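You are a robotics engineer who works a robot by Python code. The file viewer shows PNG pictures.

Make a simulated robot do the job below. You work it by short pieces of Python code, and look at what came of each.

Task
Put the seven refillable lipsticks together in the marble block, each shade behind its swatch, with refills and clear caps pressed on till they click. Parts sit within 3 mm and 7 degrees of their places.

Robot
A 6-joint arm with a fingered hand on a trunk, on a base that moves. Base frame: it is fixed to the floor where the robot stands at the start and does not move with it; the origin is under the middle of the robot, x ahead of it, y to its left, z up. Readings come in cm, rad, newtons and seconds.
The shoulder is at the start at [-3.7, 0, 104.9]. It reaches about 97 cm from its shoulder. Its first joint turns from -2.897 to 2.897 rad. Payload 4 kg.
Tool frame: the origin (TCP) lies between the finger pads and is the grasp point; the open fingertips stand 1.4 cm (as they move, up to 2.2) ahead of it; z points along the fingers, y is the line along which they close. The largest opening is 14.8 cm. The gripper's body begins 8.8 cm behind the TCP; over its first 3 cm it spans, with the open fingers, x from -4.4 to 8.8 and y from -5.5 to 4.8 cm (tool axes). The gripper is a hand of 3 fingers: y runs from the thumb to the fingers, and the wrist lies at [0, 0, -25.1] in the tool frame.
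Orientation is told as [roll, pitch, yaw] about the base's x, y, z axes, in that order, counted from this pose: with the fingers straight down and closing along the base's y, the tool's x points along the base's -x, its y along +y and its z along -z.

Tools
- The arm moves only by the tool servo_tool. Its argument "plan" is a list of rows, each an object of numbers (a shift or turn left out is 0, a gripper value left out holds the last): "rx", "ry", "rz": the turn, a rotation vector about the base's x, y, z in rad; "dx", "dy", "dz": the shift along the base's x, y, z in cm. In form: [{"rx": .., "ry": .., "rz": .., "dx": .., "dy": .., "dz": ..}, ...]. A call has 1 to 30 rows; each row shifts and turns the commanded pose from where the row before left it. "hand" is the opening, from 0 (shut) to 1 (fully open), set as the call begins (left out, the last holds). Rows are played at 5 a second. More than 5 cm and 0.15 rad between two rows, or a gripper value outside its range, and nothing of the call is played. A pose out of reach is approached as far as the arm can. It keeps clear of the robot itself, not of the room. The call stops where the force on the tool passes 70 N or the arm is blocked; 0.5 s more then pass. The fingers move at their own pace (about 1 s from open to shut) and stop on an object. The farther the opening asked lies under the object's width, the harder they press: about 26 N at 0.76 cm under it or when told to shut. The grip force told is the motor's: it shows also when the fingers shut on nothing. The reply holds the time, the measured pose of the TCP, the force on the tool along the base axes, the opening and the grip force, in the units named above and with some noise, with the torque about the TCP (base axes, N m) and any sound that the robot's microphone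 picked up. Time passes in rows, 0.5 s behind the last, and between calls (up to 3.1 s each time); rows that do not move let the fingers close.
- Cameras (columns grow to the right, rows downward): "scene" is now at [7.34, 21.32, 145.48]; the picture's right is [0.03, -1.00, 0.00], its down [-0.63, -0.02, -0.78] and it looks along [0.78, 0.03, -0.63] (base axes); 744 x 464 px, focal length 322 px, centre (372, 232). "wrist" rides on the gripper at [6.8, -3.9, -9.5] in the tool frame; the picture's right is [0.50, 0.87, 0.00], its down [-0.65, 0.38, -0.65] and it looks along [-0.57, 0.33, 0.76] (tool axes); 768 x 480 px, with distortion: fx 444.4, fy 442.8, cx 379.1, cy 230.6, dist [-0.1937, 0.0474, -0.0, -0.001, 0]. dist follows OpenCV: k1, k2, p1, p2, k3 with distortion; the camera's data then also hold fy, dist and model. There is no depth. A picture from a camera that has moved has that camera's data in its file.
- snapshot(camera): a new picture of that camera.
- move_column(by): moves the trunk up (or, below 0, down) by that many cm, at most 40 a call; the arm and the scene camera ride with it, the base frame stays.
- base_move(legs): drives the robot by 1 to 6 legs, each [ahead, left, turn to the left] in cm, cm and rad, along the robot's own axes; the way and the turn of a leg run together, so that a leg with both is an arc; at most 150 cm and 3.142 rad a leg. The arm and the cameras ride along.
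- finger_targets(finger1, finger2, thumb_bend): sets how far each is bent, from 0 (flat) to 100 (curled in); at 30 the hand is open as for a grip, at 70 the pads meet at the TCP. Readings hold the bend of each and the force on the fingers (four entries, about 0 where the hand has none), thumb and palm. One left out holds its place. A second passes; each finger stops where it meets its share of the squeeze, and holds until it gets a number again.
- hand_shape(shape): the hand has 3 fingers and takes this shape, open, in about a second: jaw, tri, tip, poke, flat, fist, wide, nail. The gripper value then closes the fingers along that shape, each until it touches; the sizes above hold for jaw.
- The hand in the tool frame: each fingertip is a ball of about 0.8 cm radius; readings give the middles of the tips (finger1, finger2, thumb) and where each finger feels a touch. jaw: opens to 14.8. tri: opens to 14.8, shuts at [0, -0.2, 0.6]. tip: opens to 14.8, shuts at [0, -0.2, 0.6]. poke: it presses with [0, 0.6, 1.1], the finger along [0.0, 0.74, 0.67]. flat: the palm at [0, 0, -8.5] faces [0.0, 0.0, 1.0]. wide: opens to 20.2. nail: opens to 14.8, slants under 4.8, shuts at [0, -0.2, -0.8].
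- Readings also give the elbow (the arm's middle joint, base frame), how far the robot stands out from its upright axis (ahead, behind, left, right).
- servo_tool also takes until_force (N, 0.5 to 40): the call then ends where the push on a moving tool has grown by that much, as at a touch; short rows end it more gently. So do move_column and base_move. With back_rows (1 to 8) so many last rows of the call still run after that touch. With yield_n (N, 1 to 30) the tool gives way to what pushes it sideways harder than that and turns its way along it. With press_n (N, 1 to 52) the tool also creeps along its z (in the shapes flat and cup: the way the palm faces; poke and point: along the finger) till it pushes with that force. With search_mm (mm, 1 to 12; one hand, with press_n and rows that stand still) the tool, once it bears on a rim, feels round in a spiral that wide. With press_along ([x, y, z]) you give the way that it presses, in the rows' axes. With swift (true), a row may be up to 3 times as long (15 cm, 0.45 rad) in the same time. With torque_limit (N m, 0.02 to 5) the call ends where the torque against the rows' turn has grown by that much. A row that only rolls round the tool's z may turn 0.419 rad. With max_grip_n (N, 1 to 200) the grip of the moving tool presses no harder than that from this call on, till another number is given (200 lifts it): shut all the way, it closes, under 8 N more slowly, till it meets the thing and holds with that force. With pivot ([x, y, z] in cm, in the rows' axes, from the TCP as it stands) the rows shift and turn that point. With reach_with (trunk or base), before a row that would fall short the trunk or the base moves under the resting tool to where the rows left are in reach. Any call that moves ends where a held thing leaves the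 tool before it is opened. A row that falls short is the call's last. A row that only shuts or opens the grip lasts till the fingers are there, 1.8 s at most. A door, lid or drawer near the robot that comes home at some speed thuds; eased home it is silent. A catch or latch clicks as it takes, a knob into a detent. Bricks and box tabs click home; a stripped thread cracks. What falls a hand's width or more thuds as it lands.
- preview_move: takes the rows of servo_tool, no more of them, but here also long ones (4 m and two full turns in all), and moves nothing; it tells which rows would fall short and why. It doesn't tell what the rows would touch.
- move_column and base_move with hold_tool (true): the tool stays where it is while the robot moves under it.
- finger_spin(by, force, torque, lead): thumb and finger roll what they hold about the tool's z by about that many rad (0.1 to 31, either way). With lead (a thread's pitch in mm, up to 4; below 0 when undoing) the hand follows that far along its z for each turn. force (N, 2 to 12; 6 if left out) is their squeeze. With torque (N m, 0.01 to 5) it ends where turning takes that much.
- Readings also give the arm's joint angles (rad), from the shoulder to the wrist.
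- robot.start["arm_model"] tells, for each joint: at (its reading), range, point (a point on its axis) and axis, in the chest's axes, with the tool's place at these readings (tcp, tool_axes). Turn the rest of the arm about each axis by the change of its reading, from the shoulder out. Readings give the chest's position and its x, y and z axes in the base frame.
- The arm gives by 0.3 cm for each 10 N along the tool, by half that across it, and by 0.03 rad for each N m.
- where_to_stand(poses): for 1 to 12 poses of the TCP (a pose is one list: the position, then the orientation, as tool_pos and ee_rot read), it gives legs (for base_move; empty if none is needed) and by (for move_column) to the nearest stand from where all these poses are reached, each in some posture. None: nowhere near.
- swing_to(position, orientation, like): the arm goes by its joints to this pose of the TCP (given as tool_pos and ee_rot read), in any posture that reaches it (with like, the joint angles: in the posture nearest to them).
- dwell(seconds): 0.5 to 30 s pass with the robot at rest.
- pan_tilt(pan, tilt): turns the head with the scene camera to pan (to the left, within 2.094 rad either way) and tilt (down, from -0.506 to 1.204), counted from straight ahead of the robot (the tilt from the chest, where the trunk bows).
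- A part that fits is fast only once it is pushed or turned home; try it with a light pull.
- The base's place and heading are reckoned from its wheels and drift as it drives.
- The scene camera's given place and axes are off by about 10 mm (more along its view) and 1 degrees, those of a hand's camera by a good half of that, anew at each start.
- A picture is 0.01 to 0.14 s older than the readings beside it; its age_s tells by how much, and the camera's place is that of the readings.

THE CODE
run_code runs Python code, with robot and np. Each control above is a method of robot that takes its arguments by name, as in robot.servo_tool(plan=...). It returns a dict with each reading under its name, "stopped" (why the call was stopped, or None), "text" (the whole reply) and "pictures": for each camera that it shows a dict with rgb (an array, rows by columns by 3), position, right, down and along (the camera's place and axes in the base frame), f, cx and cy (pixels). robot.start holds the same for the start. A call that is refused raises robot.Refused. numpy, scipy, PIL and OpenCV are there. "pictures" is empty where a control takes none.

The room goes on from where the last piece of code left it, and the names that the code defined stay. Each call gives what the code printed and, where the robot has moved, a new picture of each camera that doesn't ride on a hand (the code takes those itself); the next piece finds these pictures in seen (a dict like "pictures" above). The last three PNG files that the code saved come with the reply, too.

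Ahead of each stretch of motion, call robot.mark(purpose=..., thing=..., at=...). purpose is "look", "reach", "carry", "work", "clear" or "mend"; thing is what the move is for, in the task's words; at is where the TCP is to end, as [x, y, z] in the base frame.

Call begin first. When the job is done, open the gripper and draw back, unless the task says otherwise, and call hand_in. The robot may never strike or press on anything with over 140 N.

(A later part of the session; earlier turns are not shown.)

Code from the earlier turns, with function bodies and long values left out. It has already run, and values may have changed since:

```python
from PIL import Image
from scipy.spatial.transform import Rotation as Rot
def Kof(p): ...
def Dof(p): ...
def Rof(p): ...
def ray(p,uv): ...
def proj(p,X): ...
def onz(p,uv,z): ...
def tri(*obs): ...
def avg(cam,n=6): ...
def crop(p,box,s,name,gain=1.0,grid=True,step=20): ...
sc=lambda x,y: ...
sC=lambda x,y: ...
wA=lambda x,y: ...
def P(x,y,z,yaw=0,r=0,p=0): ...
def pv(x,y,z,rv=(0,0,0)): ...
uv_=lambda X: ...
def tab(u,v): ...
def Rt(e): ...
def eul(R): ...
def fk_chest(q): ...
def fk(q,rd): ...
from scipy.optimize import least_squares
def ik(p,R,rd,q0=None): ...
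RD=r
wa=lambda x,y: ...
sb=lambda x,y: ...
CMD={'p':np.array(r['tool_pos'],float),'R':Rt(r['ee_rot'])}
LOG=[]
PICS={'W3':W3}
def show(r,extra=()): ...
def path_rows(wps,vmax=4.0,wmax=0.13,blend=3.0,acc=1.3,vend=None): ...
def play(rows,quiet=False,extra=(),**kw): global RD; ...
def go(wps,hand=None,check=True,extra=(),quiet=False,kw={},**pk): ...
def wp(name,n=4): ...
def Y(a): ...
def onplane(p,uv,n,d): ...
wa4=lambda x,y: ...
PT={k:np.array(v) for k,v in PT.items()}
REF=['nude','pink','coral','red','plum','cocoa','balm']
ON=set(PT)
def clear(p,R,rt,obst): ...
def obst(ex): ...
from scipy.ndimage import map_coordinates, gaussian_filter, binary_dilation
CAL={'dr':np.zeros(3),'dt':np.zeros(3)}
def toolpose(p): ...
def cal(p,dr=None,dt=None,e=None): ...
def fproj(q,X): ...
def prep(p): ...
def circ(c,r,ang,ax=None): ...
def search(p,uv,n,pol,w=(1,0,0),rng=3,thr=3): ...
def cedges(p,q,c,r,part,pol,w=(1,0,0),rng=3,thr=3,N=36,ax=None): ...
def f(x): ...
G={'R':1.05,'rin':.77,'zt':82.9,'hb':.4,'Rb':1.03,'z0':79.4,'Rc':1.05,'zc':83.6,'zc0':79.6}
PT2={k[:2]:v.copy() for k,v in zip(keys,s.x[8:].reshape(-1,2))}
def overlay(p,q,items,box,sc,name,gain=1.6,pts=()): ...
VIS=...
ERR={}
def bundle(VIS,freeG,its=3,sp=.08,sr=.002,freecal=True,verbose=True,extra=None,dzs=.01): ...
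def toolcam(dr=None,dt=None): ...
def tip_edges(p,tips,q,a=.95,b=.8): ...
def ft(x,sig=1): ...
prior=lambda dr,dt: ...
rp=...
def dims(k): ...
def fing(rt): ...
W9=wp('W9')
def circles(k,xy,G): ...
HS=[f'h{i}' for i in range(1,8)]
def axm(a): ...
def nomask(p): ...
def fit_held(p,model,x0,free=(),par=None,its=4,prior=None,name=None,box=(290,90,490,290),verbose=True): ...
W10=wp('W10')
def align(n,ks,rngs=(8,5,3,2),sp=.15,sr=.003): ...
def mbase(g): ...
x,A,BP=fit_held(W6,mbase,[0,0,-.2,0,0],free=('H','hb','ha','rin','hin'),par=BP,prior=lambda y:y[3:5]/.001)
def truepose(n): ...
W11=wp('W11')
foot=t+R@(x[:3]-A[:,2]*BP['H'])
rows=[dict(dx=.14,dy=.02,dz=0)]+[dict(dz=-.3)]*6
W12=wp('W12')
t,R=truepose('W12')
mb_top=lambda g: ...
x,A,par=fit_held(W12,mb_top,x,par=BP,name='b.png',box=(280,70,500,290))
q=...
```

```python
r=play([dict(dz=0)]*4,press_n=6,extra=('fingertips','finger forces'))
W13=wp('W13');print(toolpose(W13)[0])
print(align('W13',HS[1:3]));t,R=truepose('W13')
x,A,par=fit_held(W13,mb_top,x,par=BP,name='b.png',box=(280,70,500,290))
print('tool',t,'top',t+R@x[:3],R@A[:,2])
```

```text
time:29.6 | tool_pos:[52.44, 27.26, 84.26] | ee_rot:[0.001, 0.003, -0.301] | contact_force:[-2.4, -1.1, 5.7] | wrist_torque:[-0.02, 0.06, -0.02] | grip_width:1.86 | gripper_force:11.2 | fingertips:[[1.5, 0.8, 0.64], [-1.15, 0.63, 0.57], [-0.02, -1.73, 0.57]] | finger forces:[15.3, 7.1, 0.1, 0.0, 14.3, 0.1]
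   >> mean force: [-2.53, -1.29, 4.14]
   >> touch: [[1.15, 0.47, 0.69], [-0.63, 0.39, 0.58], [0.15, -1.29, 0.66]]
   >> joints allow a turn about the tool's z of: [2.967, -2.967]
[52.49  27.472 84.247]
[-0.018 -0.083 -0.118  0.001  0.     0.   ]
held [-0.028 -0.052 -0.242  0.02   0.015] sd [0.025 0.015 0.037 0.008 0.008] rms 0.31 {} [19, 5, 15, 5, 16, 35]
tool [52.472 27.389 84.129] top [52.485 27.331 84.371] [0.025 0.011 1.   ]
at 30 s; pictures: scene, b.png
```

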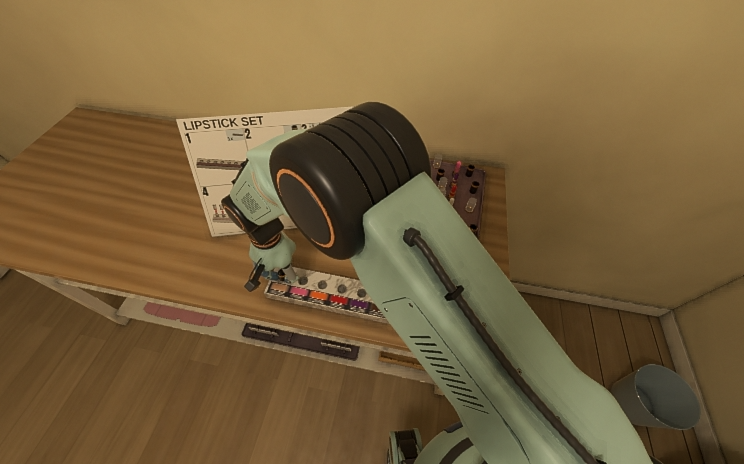

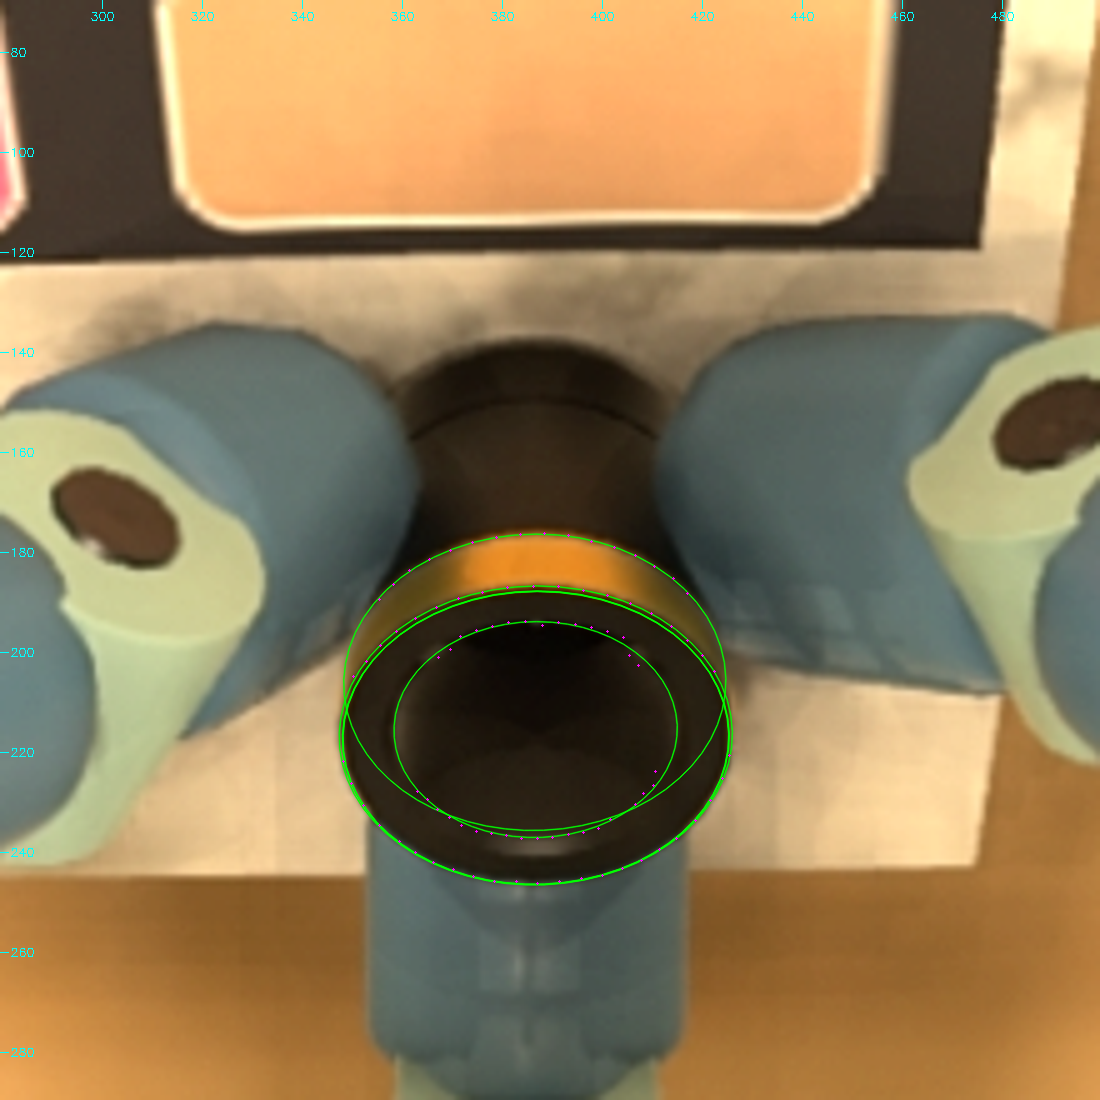

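```python
robot.mark(purpose='clear',thing='lipstick base in the nude hole',at=[52.45,27.3,88])
r=play([dict(dz=0.1)],hand=.2,extra=('fingertips','finger forces'))
W14=wp('W14');print(toolpose(W14)[0])
print(align('W14',HS[1:3]));t,R=truepose('W14')
crop(W14,(280,70,500,290),5,'a.png',1.8)
for z0 in (-.2,.3):
    x,A,par=fit_held(W14,mb_top,[0,0,z0,0,0],par=BP,name='b.png',box=(280,70,500,290))
    print('tool',t,'top',t+R@x[:3],R@A[:,2])
```

```text
time:30.3 | tool_pos:[52.46, 27.26, 84.27] | ee_rot:[0.003, 0.003, -0.301] | contact_force:[0.0, -0.9, 2.4] | wrist_torque:[-0.02, 0.03, -0.03] | grip_width:2.33 | gripper_force:0.0 | fingertips:[[1.61, 0.91, 0.63], [-1.42, 0.71, 0.54], [0.11, -2.01, 0.49]] | finger forces:[1.3, 0.5, 0.0, 0.0, 1.5, 0.0]
   >> touch: [[1.4, 0.81, 1.33], [-1.23, 0.85, 1.37], [-0.09, -1.94, 1.39]]
   >> joints allow a turn about the tool's z of: [2.967, -2.967]
[52.521 27.474 84.237]
[-0.021 -0.082 -0.12   0.001  0.    -0.   ]
held [-0.037  0.029 -0.062 -0.076 -0.02 ] sd [0.048 0.03  0.072 0.016 0.017] rms 0.61 {} [14, 2, 4, 2, 1, 28]
tool [52.5   27.392 84.116] top [52.544 27.409 84.178] [-0.038 -0.071  0.997]
held [ 0.09  -0.163  0.051  0.007 -0.   ] sd [0.023 0.014 0.037 0.008 0.008] rms 0.26 {} [19, 5, 15, 5, 16, 32]
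tool [52.5   27.392 84.116] top [52.365 27.263 84.066] [0.005 0.002 1.   ]
at 30 s; pictures: scene, a.png, b.png
```

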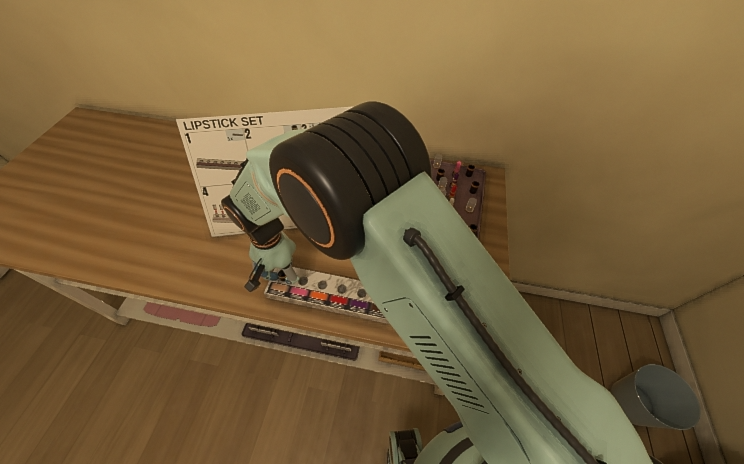

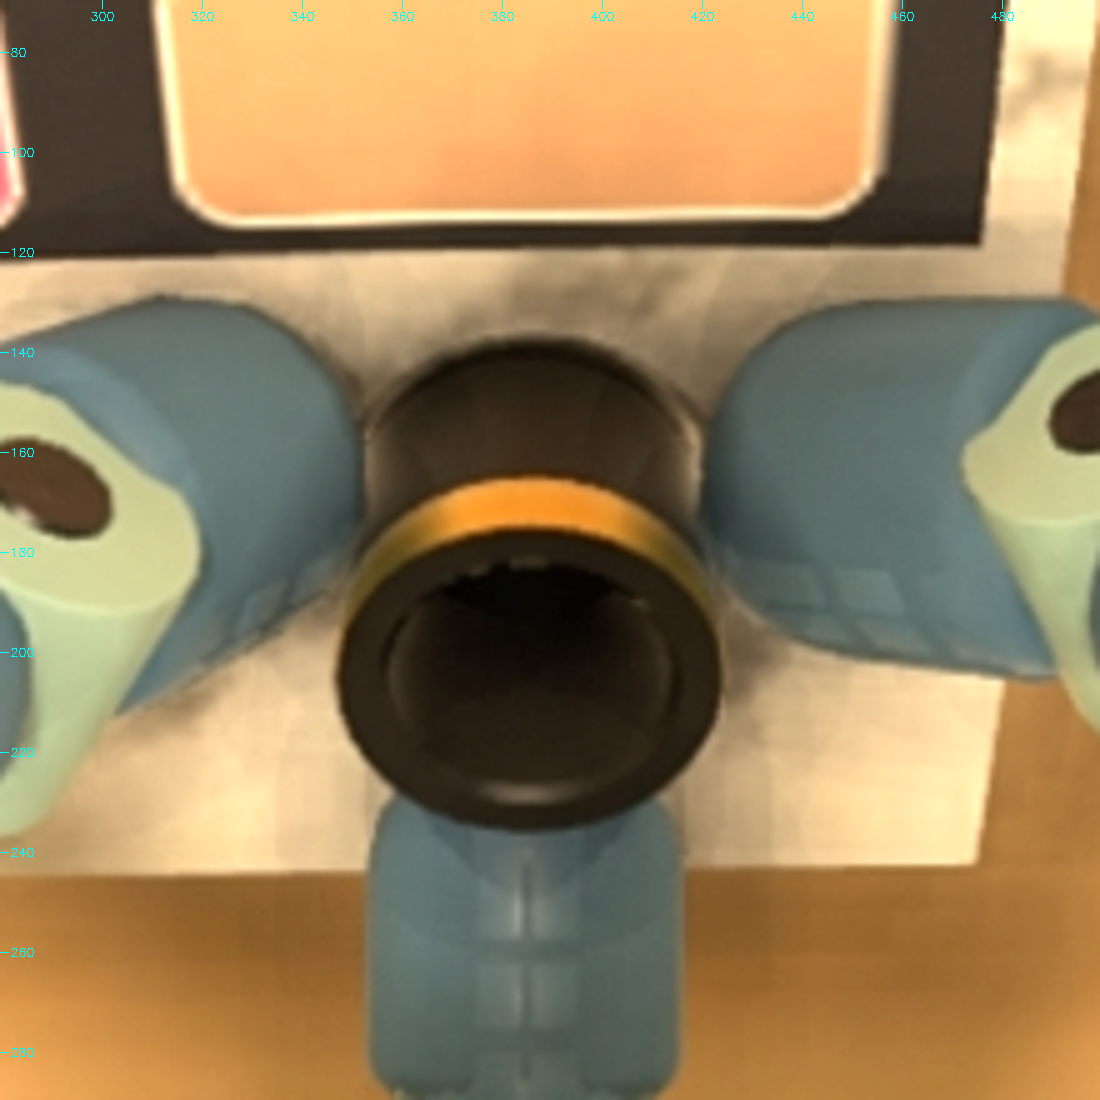

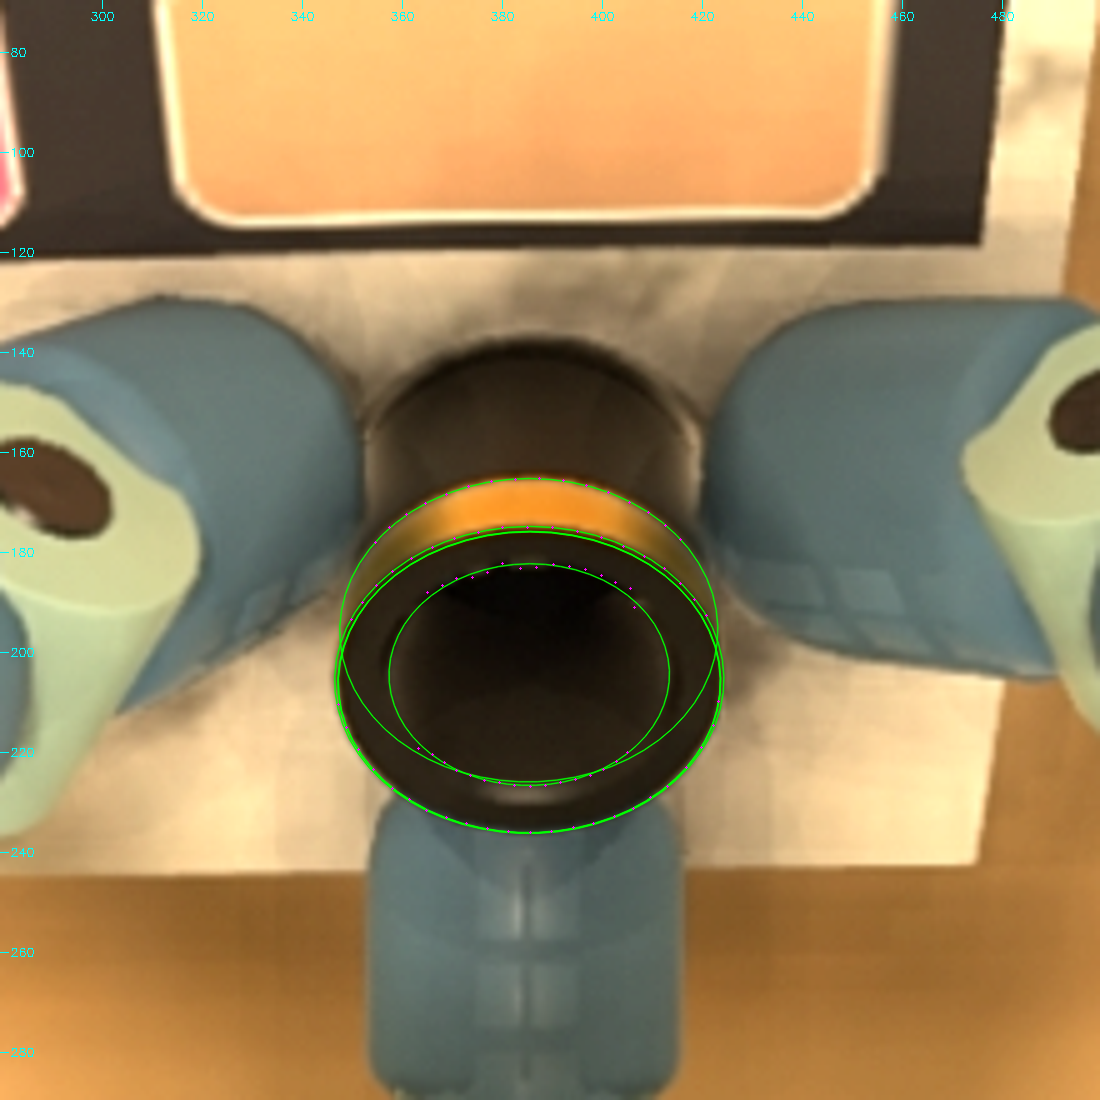

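```python
old=CAL['dt'].copy();CAL['dt']=np.array([.011,-.187,-.77]);dd=CAL['dt']-old
for k in('zt','z0','zc','zc0','zh'):G[k]+=.66
prior=lambda dr,dt:np.r_[(dt-[.011,-.187,-.77])/[.04,.04,.02],(dr[2]+.003)/.004]
for k in PT2:
    PT2[k]=PT2[k]+(Y(-.3 if k[0]=='h' else 0)@dd)[:2]
VIS2=dict(VIS);VIS2.update({'W6':['b2','b3'],'W9':HS,'W10':HS[:3],'W12':HS[1:3]})
for n,v in VIS2.items(): align(n,v)
E=bundle(VIS2,['R','zt','hb','Rb','z0','Rc','zc','zc0','zh','Rh'],extra=prior,dzs=5)
print(np.linalg.norm(np.diff([PT2[h] for h in HS],axis=0),axis=1))
for k,v in rp.items():
    X,e=tri(*[(cal(PICS[n],e=ERR[n]),uv) for n,uv in v.items()]);print(k,X,e);PT2[k]=X[:2]
PT.update({k:v.copy() for k,v in PT2.items() if k in PT});ON.discard('b2')
```

```text
rms 0.34322234960235154 cal [0.0098, -0.0034, -0.0033, -0.0055, -0.1851, -0.77] sd [0.0015, 0.0016, 0.003, 0.0381, 0.038, 0.02]
{'R': 1.051, 'rin': 0.77, 'zt': 84.057, 'hb': 0.484, 'Rb': 1.074, 'z0': 80.781, 'Rc': 1.081, 'zc': 84.797, 'zc0': 80.973, 'zh': 82.665, 'Rh': 1.13}
{'b1': array([79.405,  2.26 ]), 'b2': array([80.378, -6.787]), 'b3': array([86.197, -9.247]), 'b4': array([88.942,  1.876]), 'b5': array([101.732,  -5.439]), 'b6': array([107.877,  -2.336]), 'b7': array([102.094,   5.295]), 'c1': array([74.053, -0.55 ]), 'c2': array([84.747,  2.588]), 'c3': array([94.38 , -6.508]), 'c4': array([93.932,  2.201]), 'c5': array([93.332,  6.412]), 'c6': array([98.323,  3.334]), 'c7': array([106.933,   7.915]), 'h1': array([52.222, 27.315]), 'h2': array([53.407, 22.642]), 'h3': array([54.605, 17.953]), 'h4': array([55.793, 13.27 ]), 'h5': array([56.987,  8.579]), 'h6': array([58.183,  3.898]), 'h7': array([59.371, -0.812])} [0.071 0.074]
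W3 [-0.0139, 0.0054, -0.0348, -0.0011, 0.0002, 0.0001] tool_pos-cam [ 0.046 -0.063 -0.089] [0.0009, -0.0004, 0.0015]
W4 [0.0392, 0.0704, 0.1166, 0.0012, -0.0007, -0.0012] tool_pos-cam [ 0.122 -0.043  0.139] [0.0003, -0.0025, -0.0018]
W5 [0.0248, -0.059, -0.0174, 0.0001, -0.0002, 0.0007] tool_pos-cam [ 0.025 -0.147  0.075] [-0.0017, -0.0013, -0.001]
W6 [-0.05, -0.0169, -0.0643, 0.0, 0.0006, 0.0004] tool_pos-cam [-0.02  -0.137 -0.092] [-0.0003, 0.0003, -0.0005]
W9 [-0.0336, -0.0055, -0.02, -0.0009, 0.0001, 0.0006] tool_pos-cam [-0.145  0.001 -0.085] [-0.0019, 0.0011, -0.0006]
W10 [0.0502, 0.0575, 0.0864, -0.0, -0.0001, -0.0004] tool_pos-cam [ 0.132 -0.143  0.136] [-0.0004, -0.0032, -0.0019]
W12 [-0.0166, -0.052, -0.0664, 0.0005, 0.0002, 0.0] tool_pos-cam [-0.047 -0.212  0.017] [-0.0016, -0.0005, -0.001]
[4.821 4.839 4.832 4.841 4.831 4.857]
coral [76.437 -4.184 85.566] [0.04, 0.06, 0.06]
cocoa [81.333 -3.31  85.523] [0.02, 0.02]
nude [86.331 -2.26  85.476] [0.03, 0.01, 0.03]
balm [91.155 -1.392 85.658] [0.01, 0.02, 0.03]
red [96.008 -0.497 85.68 ] [0.04, 0.04]
plum [101.006   0.458  85.564] [0.03, 0.05, 0.03]
pink [105.977   1.413  85.634] [0.05, 0.03, 0.04]
at 30 s; pictures: none, as the robot has not moved
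```

```python
def dims(k): return (0.7,86.15) if k in REF else ((1.07,84.1) if k[0]=='b' else (1.08,84.9))
SH=np.array([34.1,-28.1])
def Rtilt(yaw,th,bear):
    ax=np.array([np.sin(bear),-np.cos(bear),0]);return Rot.from_rotvec(ax*th).as_matrix()@Y(yaw)
print(Rtilt(0,.3,0)[:,2])
def bearing(xy): return float(np.arctan2(*(np.array(xy)-SH)[::-1]))
def tcp_for(xy,zc,R): return np.r_[xy,zc]-R[:,2]*.58   # tip-plane centre on the part's axis at height zc
for k,zc in [('b5',83.35),('b6',83.2),('b7',83.2),('pink',83.3),('plum',83.3),('c6',84),('c7',84)]:
    b=bearing(PT[k]);out=[]
    for th in np.arange(0,.5,.02):
        R=Rtilt(0,th,b);p=tcp_for(PT[k],zc,R);q,e=ik(p,R,RD,[0,1.2,0,.8,0,1,-1]);q2,e2=ik(p+[0,0,7],R,RD,q)
        if e<.01 and q[3]>.42: out.append((round(float(th),2),round(float(q[3]),2),round(float(q2[3]),2)))
        if len(out)>3:break
    print(k,round(b,2),out)
```

```text
[ 0.296  0.    -0.955]
b5 0.32 [(0.0, 0.5, 0.55), (0.02, 0.59, 0.63), (0.04, 0.66, 0.69), (0.06, 0.72, 0.75)]
b6 0.34 [(0.26, 0.44, 0.51), (0.28, 0.53, 0.59), (0.3, 0.61, 0.66), (0.32, 0.67, 0.72)]
b7 0.46 [(0.18, 0.52, 0.58), (0.2, 0.6, 0.65), (0.22, 0.67, 0.71), (0.24, 0.72, 0.76)]
pink 0.39 [(0.24, 0.43, 0.5), (0.26, 0.53, 0.59), (0.28, 0.6, 0.65), (0.3, 0.67, 0.71)]
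plum 0.4 [(0.06, 0.52, 0.57), (0.08, 0.6, 0.64), (0.1, 0.67, 0.7), (0.12, 0.73, 0.76)]
c6 0.46 [(0.0, 0.48, 0.52), (0.02, 0.57, 0.6), (0.04, 0.64, 0.67), (0.06, 0.7, 0.73)]
c7 0.46 [(0.4, 0.49, 0.56), (0.42, 0.57, 0.63), (0.44, 0.63, 0.69), (0.46, 0.68, 0.74)]
at 30 s; pictures: none, as the robot has not moved
```

```python
Hh=np.array([PT2[h] for h in HS]);cen=Hh.mean(0);dv=Hh[0]-Hh[-1];pitch=np.linalg.norm(dv)/6
B={'x':cen[0],'y':cen[1],'a':float(np.arctan2(dv[1],dv[0])-np.pi/2),'p':pitch,'zh':G['zh'],'Rh':1.13,'zs':G['zh']+.14,'su':-3.35,'sv':0.,'sw':2.0,'sh':.85,'eu':-2.2}
def bf(B,u,v,z):
    c,s=np.cos(B['a']),np.sin(B['a']);u,v,z=np.broadcast_arrays(u,v,z);return np.stack([B['x']+c*u-s*v,B['y']+s*u+c*v,z*1.],-1)
def hole(i,B_=None):
    b=B_ or B;return bf(b,0.,(4-i)*b['p'],b['zh'])
def binv(X):
    c,s=np.cos(B['a']),np.sin(B['a']);d=X[:2]-[B['x'],B['y']];return np.array([c*d[0]+s*d[1],-s*d[0]+c*d[1]])
q=cal(W9,e=ERR['W9'])
for uv in [(644,48),(831,48),(738,87),(738,8),(738,91)]: print(binv(onz(q,wa4(*uv),B['zs'])))
def bfeat(B,holes):
    X=[];Xo=[];pol=[]
    for i in range(1,8):
        v0=(4-i)*B['p']+B['sv'];tv=np.linspace(-1.5,1.5,7);tu=np.linspace(-.45,.45,5)
        for sg in(-1,1):
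            X.append(bf(B,B['su']+tu,v0+sg*B['sw'],B['zs']));Xo.append(bf(B,B['su']+tu,v0+sg*(B['sw']+.01),B['zs']));pol+=[-1]*5
        X.append(bf(B,B['su']-B['sh'],v0+tv,B['zs']));Xo.append(bf(B,B['su']-B['sh']-.01,v0+tv,B['zs']));pol+=[-1]*7
        X.append(bf(B,B['eu'],v0+tv*1.3,B['zs']));Xo.append(bf(B,B['eu']+.01,v0+tv*1.3,B['zs']));pol+=[1]*7
        if i in holes:
            a=np.linspace(0,2*np.pi,28,endpoint=False);X.append(circ(hole(i,B),B['Rh'],a));Xo.append(circ(hole(i,B),B['Rh']+.01,a));pol+=[1]*28
    X=np.vstack(X);Xo=np.vstack(Xo);return X,X+np.cross([0,0,1],Xo-X),Xo,np.array(pol)
def bedges(p,q,holes,rng,ex=None):
    X,Xt,Xo,pol=bfeat(B,holes);uv=fproj(q,X);t=fproj(q,Xt)-uv;n=np.c_[t[:,1],-t[:,0]];n/=np.linalg.norm(n,axis=1)[:,None];n*=np.sign(((fproj(q,Xo)-uv)*n).sum(1))[:,None]
    c=(X-q['position'])@np.array([q['right'],q['down'],q['along']]).T;vis=(c[:,2]>1)&(np.hypot(c[:,0],c[:,1])<1.3*c[:,2])
    uv=np.where(vis[:,None],uv,-50)
    e,ok=search(p,uv,n*pol[:,None],1,(.4,.4,.2),rng,6)
    ok&=vis&~((np.abs(uv[:,0]-387)<42)&(uv[:,1]>(ex or 122)))
    return np.where(ok)[0],e[ok],n[ok]
def rob(d,s=.4): return np.sign(d)*np.sqrt(2*s*s*(np.sqrt(1+d*d/s/s)-1))
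def balign(n,holes,rngs=(7,4,2,2),sp=.2,sr=.003,verbose=True):
    p=PICS[n];er=np.zeros(6);X=bfeat(B,holes)[0]
    for rg in rngs:
        i,e,nn=bedges(p,cal(p,e=er),holes,rg)
        s=least_squares(lambda x:np.r_[rob(((fproj(cal(p,e=x),X[i])-e)*nn).sum(1))/.6,x/np.r_[[sp]*3,[sr]*3]],er);er=s.x
    ERR[n]=er
    if verbose:print('align',n,er.round(4).tolist(),'n',len(i),'rms',round(.6*np.sqrt(np.mean(s.fun[:-6]**2)),2),'sd',np.sqrt(np.diag(np.linalg.inv(s.jac.T@s.jac)))[:3])
    return e
```

```text
[-2.867 -2.018]
[-2.783  1.977]
[-1.944 -0.035]
[-3.658  0.022]
[-1.854 -0.038]
at 30 s; pictures: none, as the robot has not moved
```

```python
B.update(su=-2.82,sh=.86,eu=-1.85)
def bbundle(views,free,its=3):
    names=list(views)
    for it in range(its):
        E={n:bedges(PICS[n],cal(PICS[n],e=ERR[n]),views[n],3 if it==0 else 2) for n in names}
        def f(x):
            b=dict(B);b.update(zip(free,x));res=[]
            for j,n in enumerate(names):
                er=x[len(free)+6*j:len(free)+6*j+6];i,e,nn=E[n];X=bfeat(b,views[n])[0]
                res+=[rob(((fproj(cal(PICS[n],e=er),X[i])-e)*nn).sum(1))/.6,er/np.r_[[.08]*3,[.0015]*3]]
            return np.concatenate(res)
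        s=least_squares(f,np.r_[[B[k] for k in free],np.concatenate([ERR[n] for n in names])],x_scale='jac',max_nfev=10)
        B.update(zip(free,map(float,s.x)))
        for j,n in enumerate(names):ERR[n]=s.x[len(free)+6*j:len(free)+6*j+6]
    print({k:round(v,4) for k,v in B.items()},'rms',.6*np.sqrt(np.mean(s.fun**2)))
    for n in names:print(n,ERR[n].round(4).tolist(),len(E[n][0]),'true-cmd',truepose(n)[0]-PICS[n]['cmd'][0],'true-tool_pos',truepose(n)[0]-PICS[n]['rd']['tool_pos'])
    return E
align('W11',HS[1:3])
BV={'W9':range(1,8),'W10':[1,2,3],'W11':[2,3],'W12':[2,3]}
E=bbundle(BV,list(B))
a=overlay(W9,None,[],np.array((0,0,768,130)),2,None,1.2,pts=[E['W9'][1]]);b=overlay(W10,None,[],np.array((0,0,512,200)),3,None,1.2,pts=[E['W10'][1]])
Image.fromarray(np.vstack([a,b])).save('a.png')
for k,th,zc in [('b5',.03,83.35),('b6',.27,83.2),('b7',.18,83.25),('b1',0,83.4),('b3',0,83.4),('b4',0,83.4)]:
    L=[]
    for a in np.arange(-1.3,.85,.05):
        R=Rtilt(a,th,bearing(PT[k]));L.append((round(float(a),2),*clear(tcp_for(PT[k],zc,R),R,2.1,obst(k))))
    print(k,sorted(L,key=lambda t:-t[1])[:7])
```

```text
{'x': 55.7436, 'y': 13.2901, 'a': 0.248, 'p': 4.8253, 'zh': 82.7424, 'Rh': 1.1288, 'zs': 82.8892, 'su': -2.9128, 'sv': -0.0089, 'sw': 1.9951, 'sh': 0.7289, 'eu': -1.816} rms 0.2483105063603402
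W9 [-0.0606, 0.0083, 0.0113, 0.0001, 0.0005, -0.0003] 354 true-cmd [ 0.024 -0.003  0.067] true-tool_pos [0.084 0.007 0.097]
W10 [0.0226, 0.0646, 0.1503, 0.0001, -0.0, -0.0008] 142 true-cmd [-0.03  -0.003  0.024] true-tool_pos [-0.11   0.207  0.014]
W11 [0.069, -0.0145, -0.1314, 0.0003, 0.0003, 0.0012] 114 true-cmd [ 0.167  0.063 -0.184] true-tool_pos [ 0.167  0.063 -0.184]
W12 [-0.0308, -0.0584, -0.0302, 0.0, 0.0002, 0.0002] 110 true-cmd [ 0.016  0.154 -0.047] true-tool_pos [ 0.016  0.154 -0.047]
b5 [(0.25, 1.82, 'b6'), (0.3, 1.8, 'c3'), (0.2, 1.73, 'b6'), (0.35, 1.67, 'c3'), (0.15, 1.65, 'b6'), (0.4, 1.55, 'c3'), (0.1, 1.54, 'red')]
b6 [(0.5, 1.27, 'b5'), (0.55, 1.07, 'b5'), (0.45, 1.04, 'plum'), (0.6, 0.88, 'b5'), (0.4, 0.79, 'plum'), (0.65, 0.71, 'b5'), (0.35, 0.56, 'plum')]
b7 [(0.35, 0.38, 'c6'), (0.3, 0.21, 'plum'), (0.4, 0.2, 'c6'), (0.45, 0.02, 'c6'), (0.25, -0.02, 'plum'), (-0.55, -0.04, 'c6'), (-0.5, -0.11, 'plum')]
b1 [(0.7, 0.64, 'cocoa'), (0.75, 0.57, 'c1'), (0.0, 0.51, 'cocoa'), (-1.3, 0.48, 'c1'), (0.8, 0.47, 'c1'), (0.65, 0.45, 'cocoa'), (-0.9, 0.44, 'c1')]
b3 [(0.25, 2.88, 'balm'), (0.3, 2.77, 'balm'), (0.2, 2.75, 'cocoa'), (0.35, 2.69, 'balm'), (0.15, 2.53, 'cocoa'), (0.4, 2.53, 'nude'), (0.1, 2.32, 'cocoa')]
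b4 [(-1.0, 0.19, 'balm'), (-0.95, 0.12, 'nude'), (-1.05, 0.01, 'balm'), (-0.9, -0.09, 'nude'), (-0.15, -0.12, 'c4'), (-0.1, -0.16, 'c2'), (-1.1, -0.18, 'balm')]
at 30 s; pictures: a.png
```

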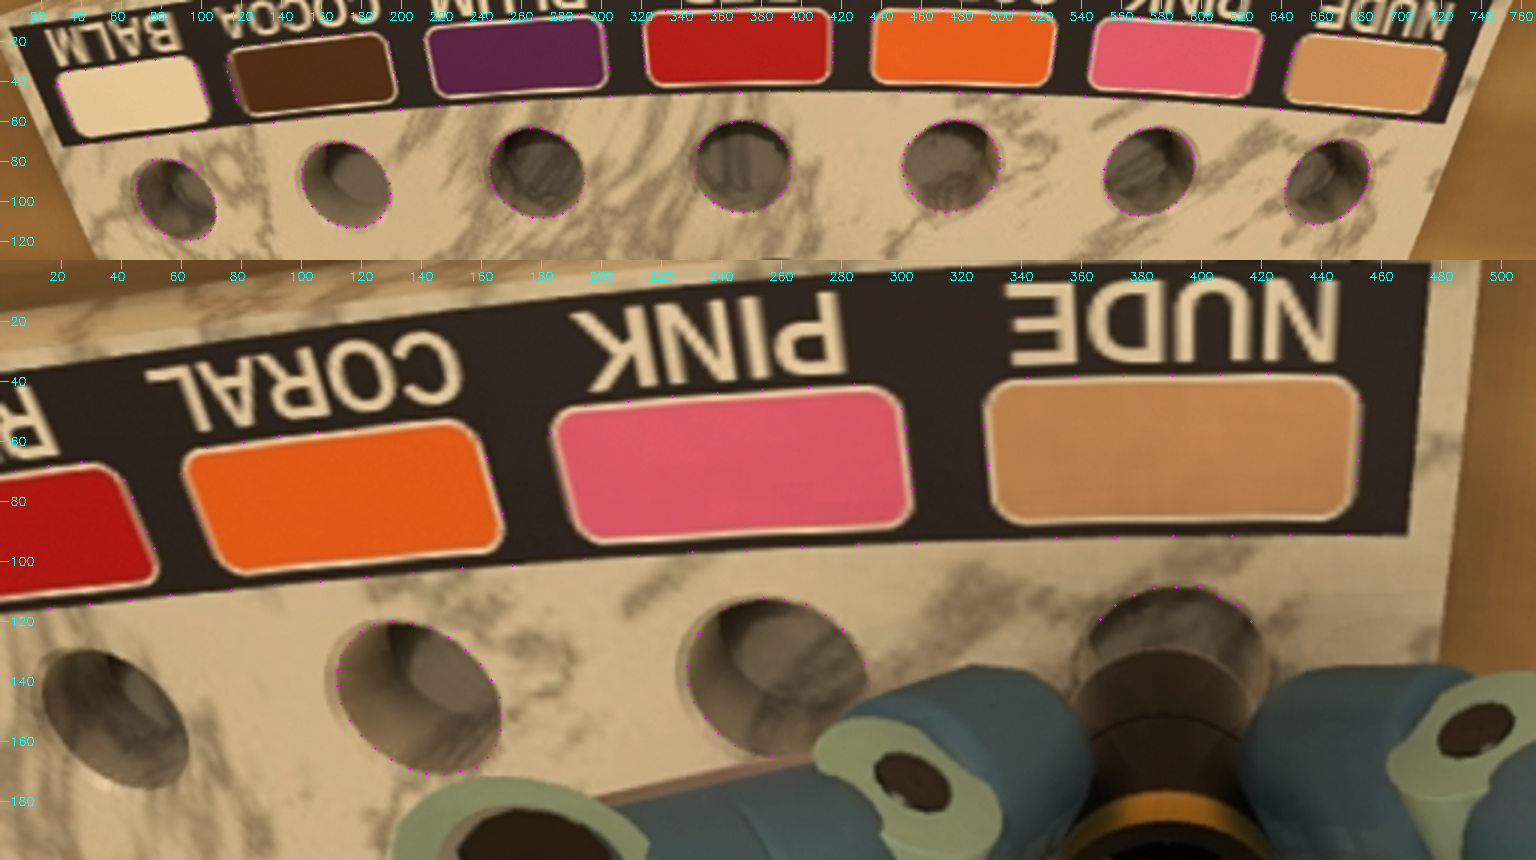

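```python
for k in BP:BP[k]*=1.016
DT=np.array([.10,-.24,-.77]);dd=DT-CAL['dt'];CAL['dt']=DT.copy()
prior=lambda dr,dt:np.r_[(dt-DT)/[.02,.02,.02],(dr[2]+.003)/.004]
for k in PT2: PT2[k]=PT2[k]+(Y(-.3 if k[0]=='h' else 0)@dd)[:2]
E=bundle(VIS2,['R','zt','hb','Rb','z0','Rc','zc','zc0','zh','Rh'],extra=prior,dzs=5,verbose=False);print(CAL,G)
for k,v in rp.items():
    X,e=tri(*[(cal(PICS[n],e=ERR[n]),uv) for n,uv in v.items()]);PT2[k]=X[:2]
PT.update({k:v.copy() for k,v in PT2.items() if k in PT});print(PT)
B['x'],B['y']=map(float,np.array([B['x'],B['y']])+(Y(-.3)@dd)[:2])
E=bbundle(BV,list(B))
balign('W14',[2,3]);t,R=truepose('W14');x,A,par=fit_held(W14,mb_top,[.45,-.35,-.45,0,0],par=BP);print('tool',t,'top',t+R@x[:3],'hole',hole(1))
t,R=truepose('W10');x,A,par=fit_held(W10,mbase,[.2,-.1,-.7,0,0],par=BP);print('W10 foot',t+R@(x[:3]-A[:,2]*BP['H']))
CMD['p']=np.array([52.505,27.397,truepose('W14')[0][2]]);CMD['R']=Y(-.3)
def play(rows,quiet=False,extra=(),**kw):
    global RD
    r=robot.servo_tool(plan=rows,**kw);RD=r;LOG.append((rows,kw,{k:v for k,v in r.items() if k!='pictures'}))
    for w in rows:
        CMD['p']=CMD['p']+np.array([w.get('dx',0),w.get('dy',0),w.get('dz',0)])
        CMD['R']=Rot.from_rotvec([w.get('rx',0),w.get('ry',0),w.get('rz',0)]).as_matrix()@CMD['R']
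    if r['stopped'] or any(k in kw for k in('press_n','yield_n')):
        if np.linalg.norm(CMD['p'][:2]-r['tool_pos'][:2])<.5 and 'now the measured' not in r['text']: CMD['p'][2]=r['tool_pos'][2]
        else: CMD['p']=np.array(r['tool_pos'],float);CMD['R']=Rt(r['ee_rot'])
    if not quiet: show(r,extra)
    return r
def show(r,extra=()):
    ks=['time','tool_pos','ee_rot','contact_force','grip_width','gripper_force']+list(extra)
    print(' | '.join(f"{k}:{r.get(k)}" for k in ks))
    known=set(robot.start.keys())
    for line in r['text'].split('\n'):
        if line.split(':')[0] not in known and not line.startswith(('stops so far','joints allow')): print('   >>',line)
NP=[20]
def pic(n=4):
    NP[0]+=1;nm=f'W{NP[0]}';wp(nm,n);return nm
def locate(n,k,verbose=True):
    """xy of a tray part in this picture's own frame"""
    p=PICS[n];q=cal(p);xy=PT[k].copy()
    for rg in (8,5,3,2):
        E=[]
        for j,(nm,c,rr,part,pol,w) in enumerate(circles(k,xy,G)):
            a,e,nn=cedges(p,q,c,rr,part,pol,w,rng=rg)
            if len(a)>3:E.append((j,a,e,nn))
        s=least_squares(lambda x:rob(np.concatenate([((fproj(q,circ(*circles(k,x,G)[j][1:3],a))-e)*nn).sum(1) for j,a,e,nn in E])),xy);xy=s.x
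    if verbose:print('locate',k,xy,'was',PT[k],'rms',np.sqrt(np.mean(s.fun**2)).round(2),len(s.fun),'cam-cmd',toolpose(p)[0]-p['cmd'][0])
    return xy
r=go([(CMD['p']+[0,0,3.5],None)],hand=.18)
robot.mark(purpose='reach',thing='second lipstick base',at=[*map(float,PT['b5']),83.9])
Rg=Rtilt(.25,.03,bearing(PT['b5']));pg=tcp_for(PT['b5'],83.35,Rg)
r=go([([55,24,91],None),([74,3,92],Y(0)),(pg+[0,0,8],Rg),(pg+[0,0,4.5],None)],extra=('joint angles',))
n=pic();xy=locate(n,'b5')
overlay(PICS[n],cal(PICS[n]),[(c[1],c[2]) for c in circles('b5',xy,G)],np.array((0,0,768,480)),1.8,'a.png')
```

```text
{'dr': array([ 0.009, -0.004, -0.004]), 'dt': array([ 0.093, -0.238, -0.77 ])} {'R': np.float64(1.0521165479068035), 'rin': 0.77, 'zt': np.float64(84.033161110437), 'hb': np.float64(0.4838117711090027), 'Rb': np.float64(1.0763641267349764), 'z0': np.float64(80.75579192350378), 'Rc': np.float64(1.0817668745895814), 'zc': np.float64(84.77511828577025), 'zc0': np.float64(80.94465718195998), 'zh': np.float64(82.6662427200218), 'Rh': np.float64(1.1297053037224156)}
{'b1': array([79.317,  2.28 ]), 'b2': array([80.292, -6.78 ]), 'b3': array([86.119, -9.243]), 'b4': array([88.868,  1.899]), 'b5': array([101.677,  -5.424]), 'b6': array([107.831,  -2.314]), 'b7': array([102.038,   5.331]), 'coral': array([76.348, -4.174]), 'cocoa': array([81.252, -3.296]), 'nude': array([86.256, -2.246]), 'balm': array([91.086, -1.375]), 'red': array([95.944, -0.477]), 'plum': array([100.949,   0.48 ]), 'pink': array([105.926,   1.439]), 'c1': array([73.958, -0.536]), 'c2': array([84.666,  2.61 ]), 'c3': array([94.314, -6.497]), 'c4': array([93.866,  2.227]), 'c5': array([93.266,  6.448]), 'c6': array([98.262,  3.365]), 'c7': array([106.886,   7.96 ])}
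{'x': 55.6434, 'y': 13.2787, 'a': 0.2482, 'p': 4.8256, 'zh': 82.7437, 'Rh': 1.129, 'zs': 82.8894, 'su': -2.9324, 'sv': -0.0091, 'sw': 1.9945, 'sh': 0.7101, 'eu': -1.8161} rms 0.2526957907591612
W9 [-0.0601, 0.0074, 0.0092, -0.0002, 0.0004, -0.0003] 354 true-cmd [ 0.025 -0.004  0.064] true-tool_pos [0.085 0.006 0.094]
W10 [0.0219, 0.0644, 0.1512, -0.0, -0.0001, -0.0008] 142 true-cmd [-0.031 -0.003  0.025] true-tool_pos [-0.111  0.207  0.015]
W11 [0.0689, -0.0146, -0.1304, 0.0002, 0.0002, 0.0013] 114 true-cmd [ 0.167  0.063 -0.183] true-tool_pos [ 0.167  0.063 -0.183]
W12 [-0.0305, -0.0572, -0.0299, -0.0002, 0.0001, 0.0002] 110 true-cmd [ 0.016  0.155 -0.047] true-tool_pos [ 0.016  0.155 -0.047]
align W14 [-0.0377, -0.049, -0.0254, -0.0, 0.0002, 0.0002] n 101 rms 0.24 sd [0.009 0.005 0.019]
held [ 0.242 -0.303 -0.199 -0.287 -0.158] sd [0.036 0.025 0.061 0.025 0.026] rms 0.59 {} [3, 4, 15, 3, 6, 40]
tool [52.484 27.425 84.211] top [52.164 27.206 84.411] hole [52.086 27.312 82.744]
held [ 0.179 -0.074 -0.72  -0.001 -0.024] sd [0.011 0.007 0.017 0.003 0.003] rms 0.27 {} [17, 5, 15, 5, 16, 17, 49]
W10 foot [52.243 27.162 83.992]
time:31.4 | tool_pos:[52.55, 27.3, 87.79] | ee_rot:[0.003, 0.003, -0.301] | contact_force:[-0.1, -0.2, 0.0] | grip_width:2.7 | gripper_force:0.1
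time:35.7 | tool_pos:[101.59, -5.61, 88.25] | ee_rot:[-0.001, -0.031, 0.243] | contact_force:[0.2, -0.1, 0.4] | grip_width:2.71 | gripper_force:0.0 | joint angles:[0.178, 1.173, 0.0, 0.684, 0.016, 1.155, -1.497]
locate b5 [101.565  -5.542] was [101.677  -5.424] rms 0.28 71 cam-cmd [-0.061 -0.13  -0.233]
at 36 s; pictures: scene, a.png
```

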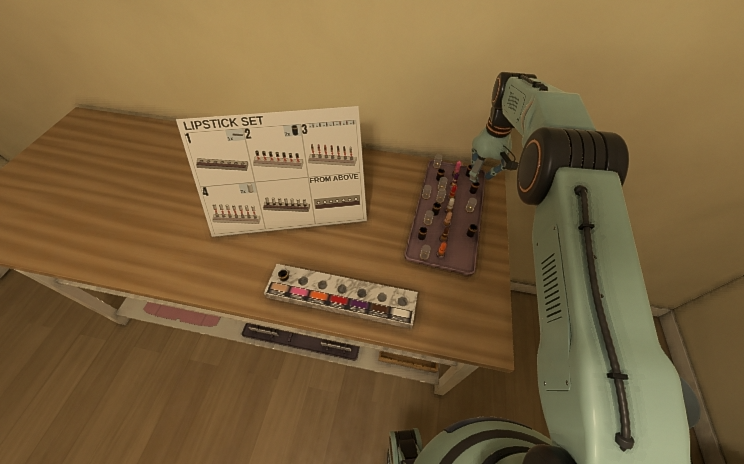

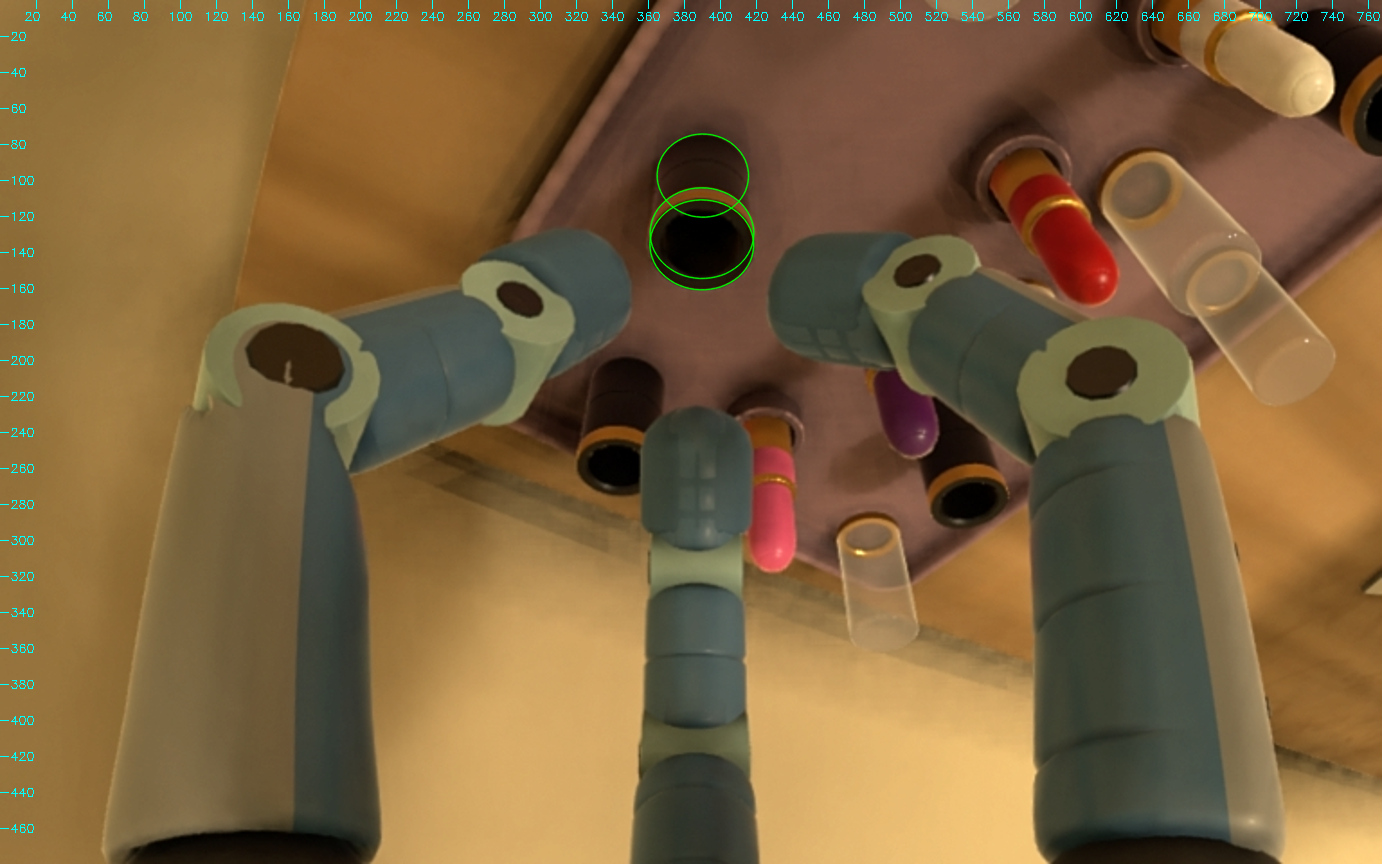

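```python
def grasp(pg,grip=12,chk=None):
    r=go([(pg,None)],vmax=2.0,acc=.9,vend=.4,quiet=True)
    assert not r['stopped'],r['text']
    r=play([dict(dz=0)],hand=0.0,max_grip_n=grip,extra=('finger forces',))
    return r
r=grasp(pg);n=pic()
x,A,par=fit_held(PICS[n],mbase,[0,0,-.1,0,0],par=BP,name='a.png')
def place_pose(x,A,H,tgt,yaw=-.3):
    """tool pose that makes the held part upright with its foot at tgt"""
    R=Y(yaw);ax=R@A[:,2];c=np.cross(ax,[0,0,1]);R=Rot.from_rotvec(c/max(np.linalg.norm(c),1e-9)*np.arcsin(np.linalg.norm(c))).as_matrix()@R
    return np.array(tgt)-R@(x[:3]-A[:,2]*H),R
def carry(pp,Rp,up=8.,zc=92.,via=(72,5)):
    p0=CMD['p'].copy();wps=[(np.r_[p0[:2],max(zc,p0[2]+up)],None)]
    if p0[0]>88: wps.append((np.r_[via,zc],Rot.from_rotvec(.6*Rot.from_matrix(Rp@CMD['R'].T).as_rotvec()).as_matrix()@CMD['R']))
    wps+=[(np.r_[pp[:2],max(zc-.5,pp[2]+3.5)],Rp),(pp,None)]
    return go(wps,vend=.6,extra=('joint angles',))
assert 1.5<r['grip_width']<2.2
pp,Rp=place_pose(x,A,BP['H'],hole(2)+[0,0,1.2])
robot.mark(purpose='carry',thing='lipstick base to the pink hole',at=list(map(float,pp-[0,0,2.6])))
r=carry(pp,Rp);ON.discard('b5')
def check(i,model,par,H,x0,holes,tgt=None,name='b.png',prior=None):
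    n=pic();balign(n,holes);t,R=truepose(n)
    x,A,_=fit_held(PICS[n],model,x0,par=par,name=name,prior=prior,box=(280,70,500,290))
    foot=t+R@(x[:3]-A[:,2]*H);tg=hole(i) if tgt is None else tgt
    print('true-cmd',t-CMD['p'],'foot',foot,'target-foot',tg-foot,'axis',R@A[:,2]);return n,x,A,t,R,tg-foot
n,x,A,t,R,d=check(2,mbase,BP,BP['H'],x,[2,3,4])
```

```text
time:38.2 | tool_pos:[101.62, -5.57, 83.81] | ee_rot:[-0.001, -0.031, 0.243] | contact_force:[0.2, -0.9, -0.6] | grip_width:1.73 | gripper_force:11.6 | finger forces:[10.9, 10.9, 0.0, 0.0, 11.1, 0.1]
   >> mean force: [0.25, -0.05, 0.1]
   >> touch: [[1.02, 0.5, 0.67], [-0.96, 0.61, 0.48], [0.05, -0.99, 0.45]]
held [ 0.022  0.098 -0.213  0.015  0.014] sd [0.012 0.008 0.018 0.003 0.003] rms 0.35 {} [19, 5, 15, 5, 12, 17, 50]
time:42.9 | tool_pos:[53.3, 22.49, 86.96] | ee_rot:[0.014, -0.014, -0.302] | contact_force:[-0.3, 1.0, 0.3] | grip_width:1.8 | gripper_force:12.3 | joint angles:[-0.714, 0.759, 0.0, 1.676, -0.131, 0.621, 0.049]
   >> touch: [[0.86, 0.47, 0.48], [-0.9, 0.54, 0.54], [-0.06, -1.0, 0.47]]
align W23 [0.0267, -0.051, -0.0521, -0.0011, 0.0004, 0.0014] n 172 rms 0.26 sd [0.009 0.008 0.012]
held [-0.023  0.084 -0.212  0.     0.015] sd [0.013 0.008 0.019 0.003 0.003] rms 0.34 {} [19, 5, 15, 5, 10, 17, 49]
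true-cmd [-0.026  0.12  -0.13 ] foot [53.29  22.778 83.814] target-foot [-0.018 -0.144 -1.07 ] axis [-0.002 -0.015  1.   ]
at 43 s; pictures: scene, a.png, b.png
```

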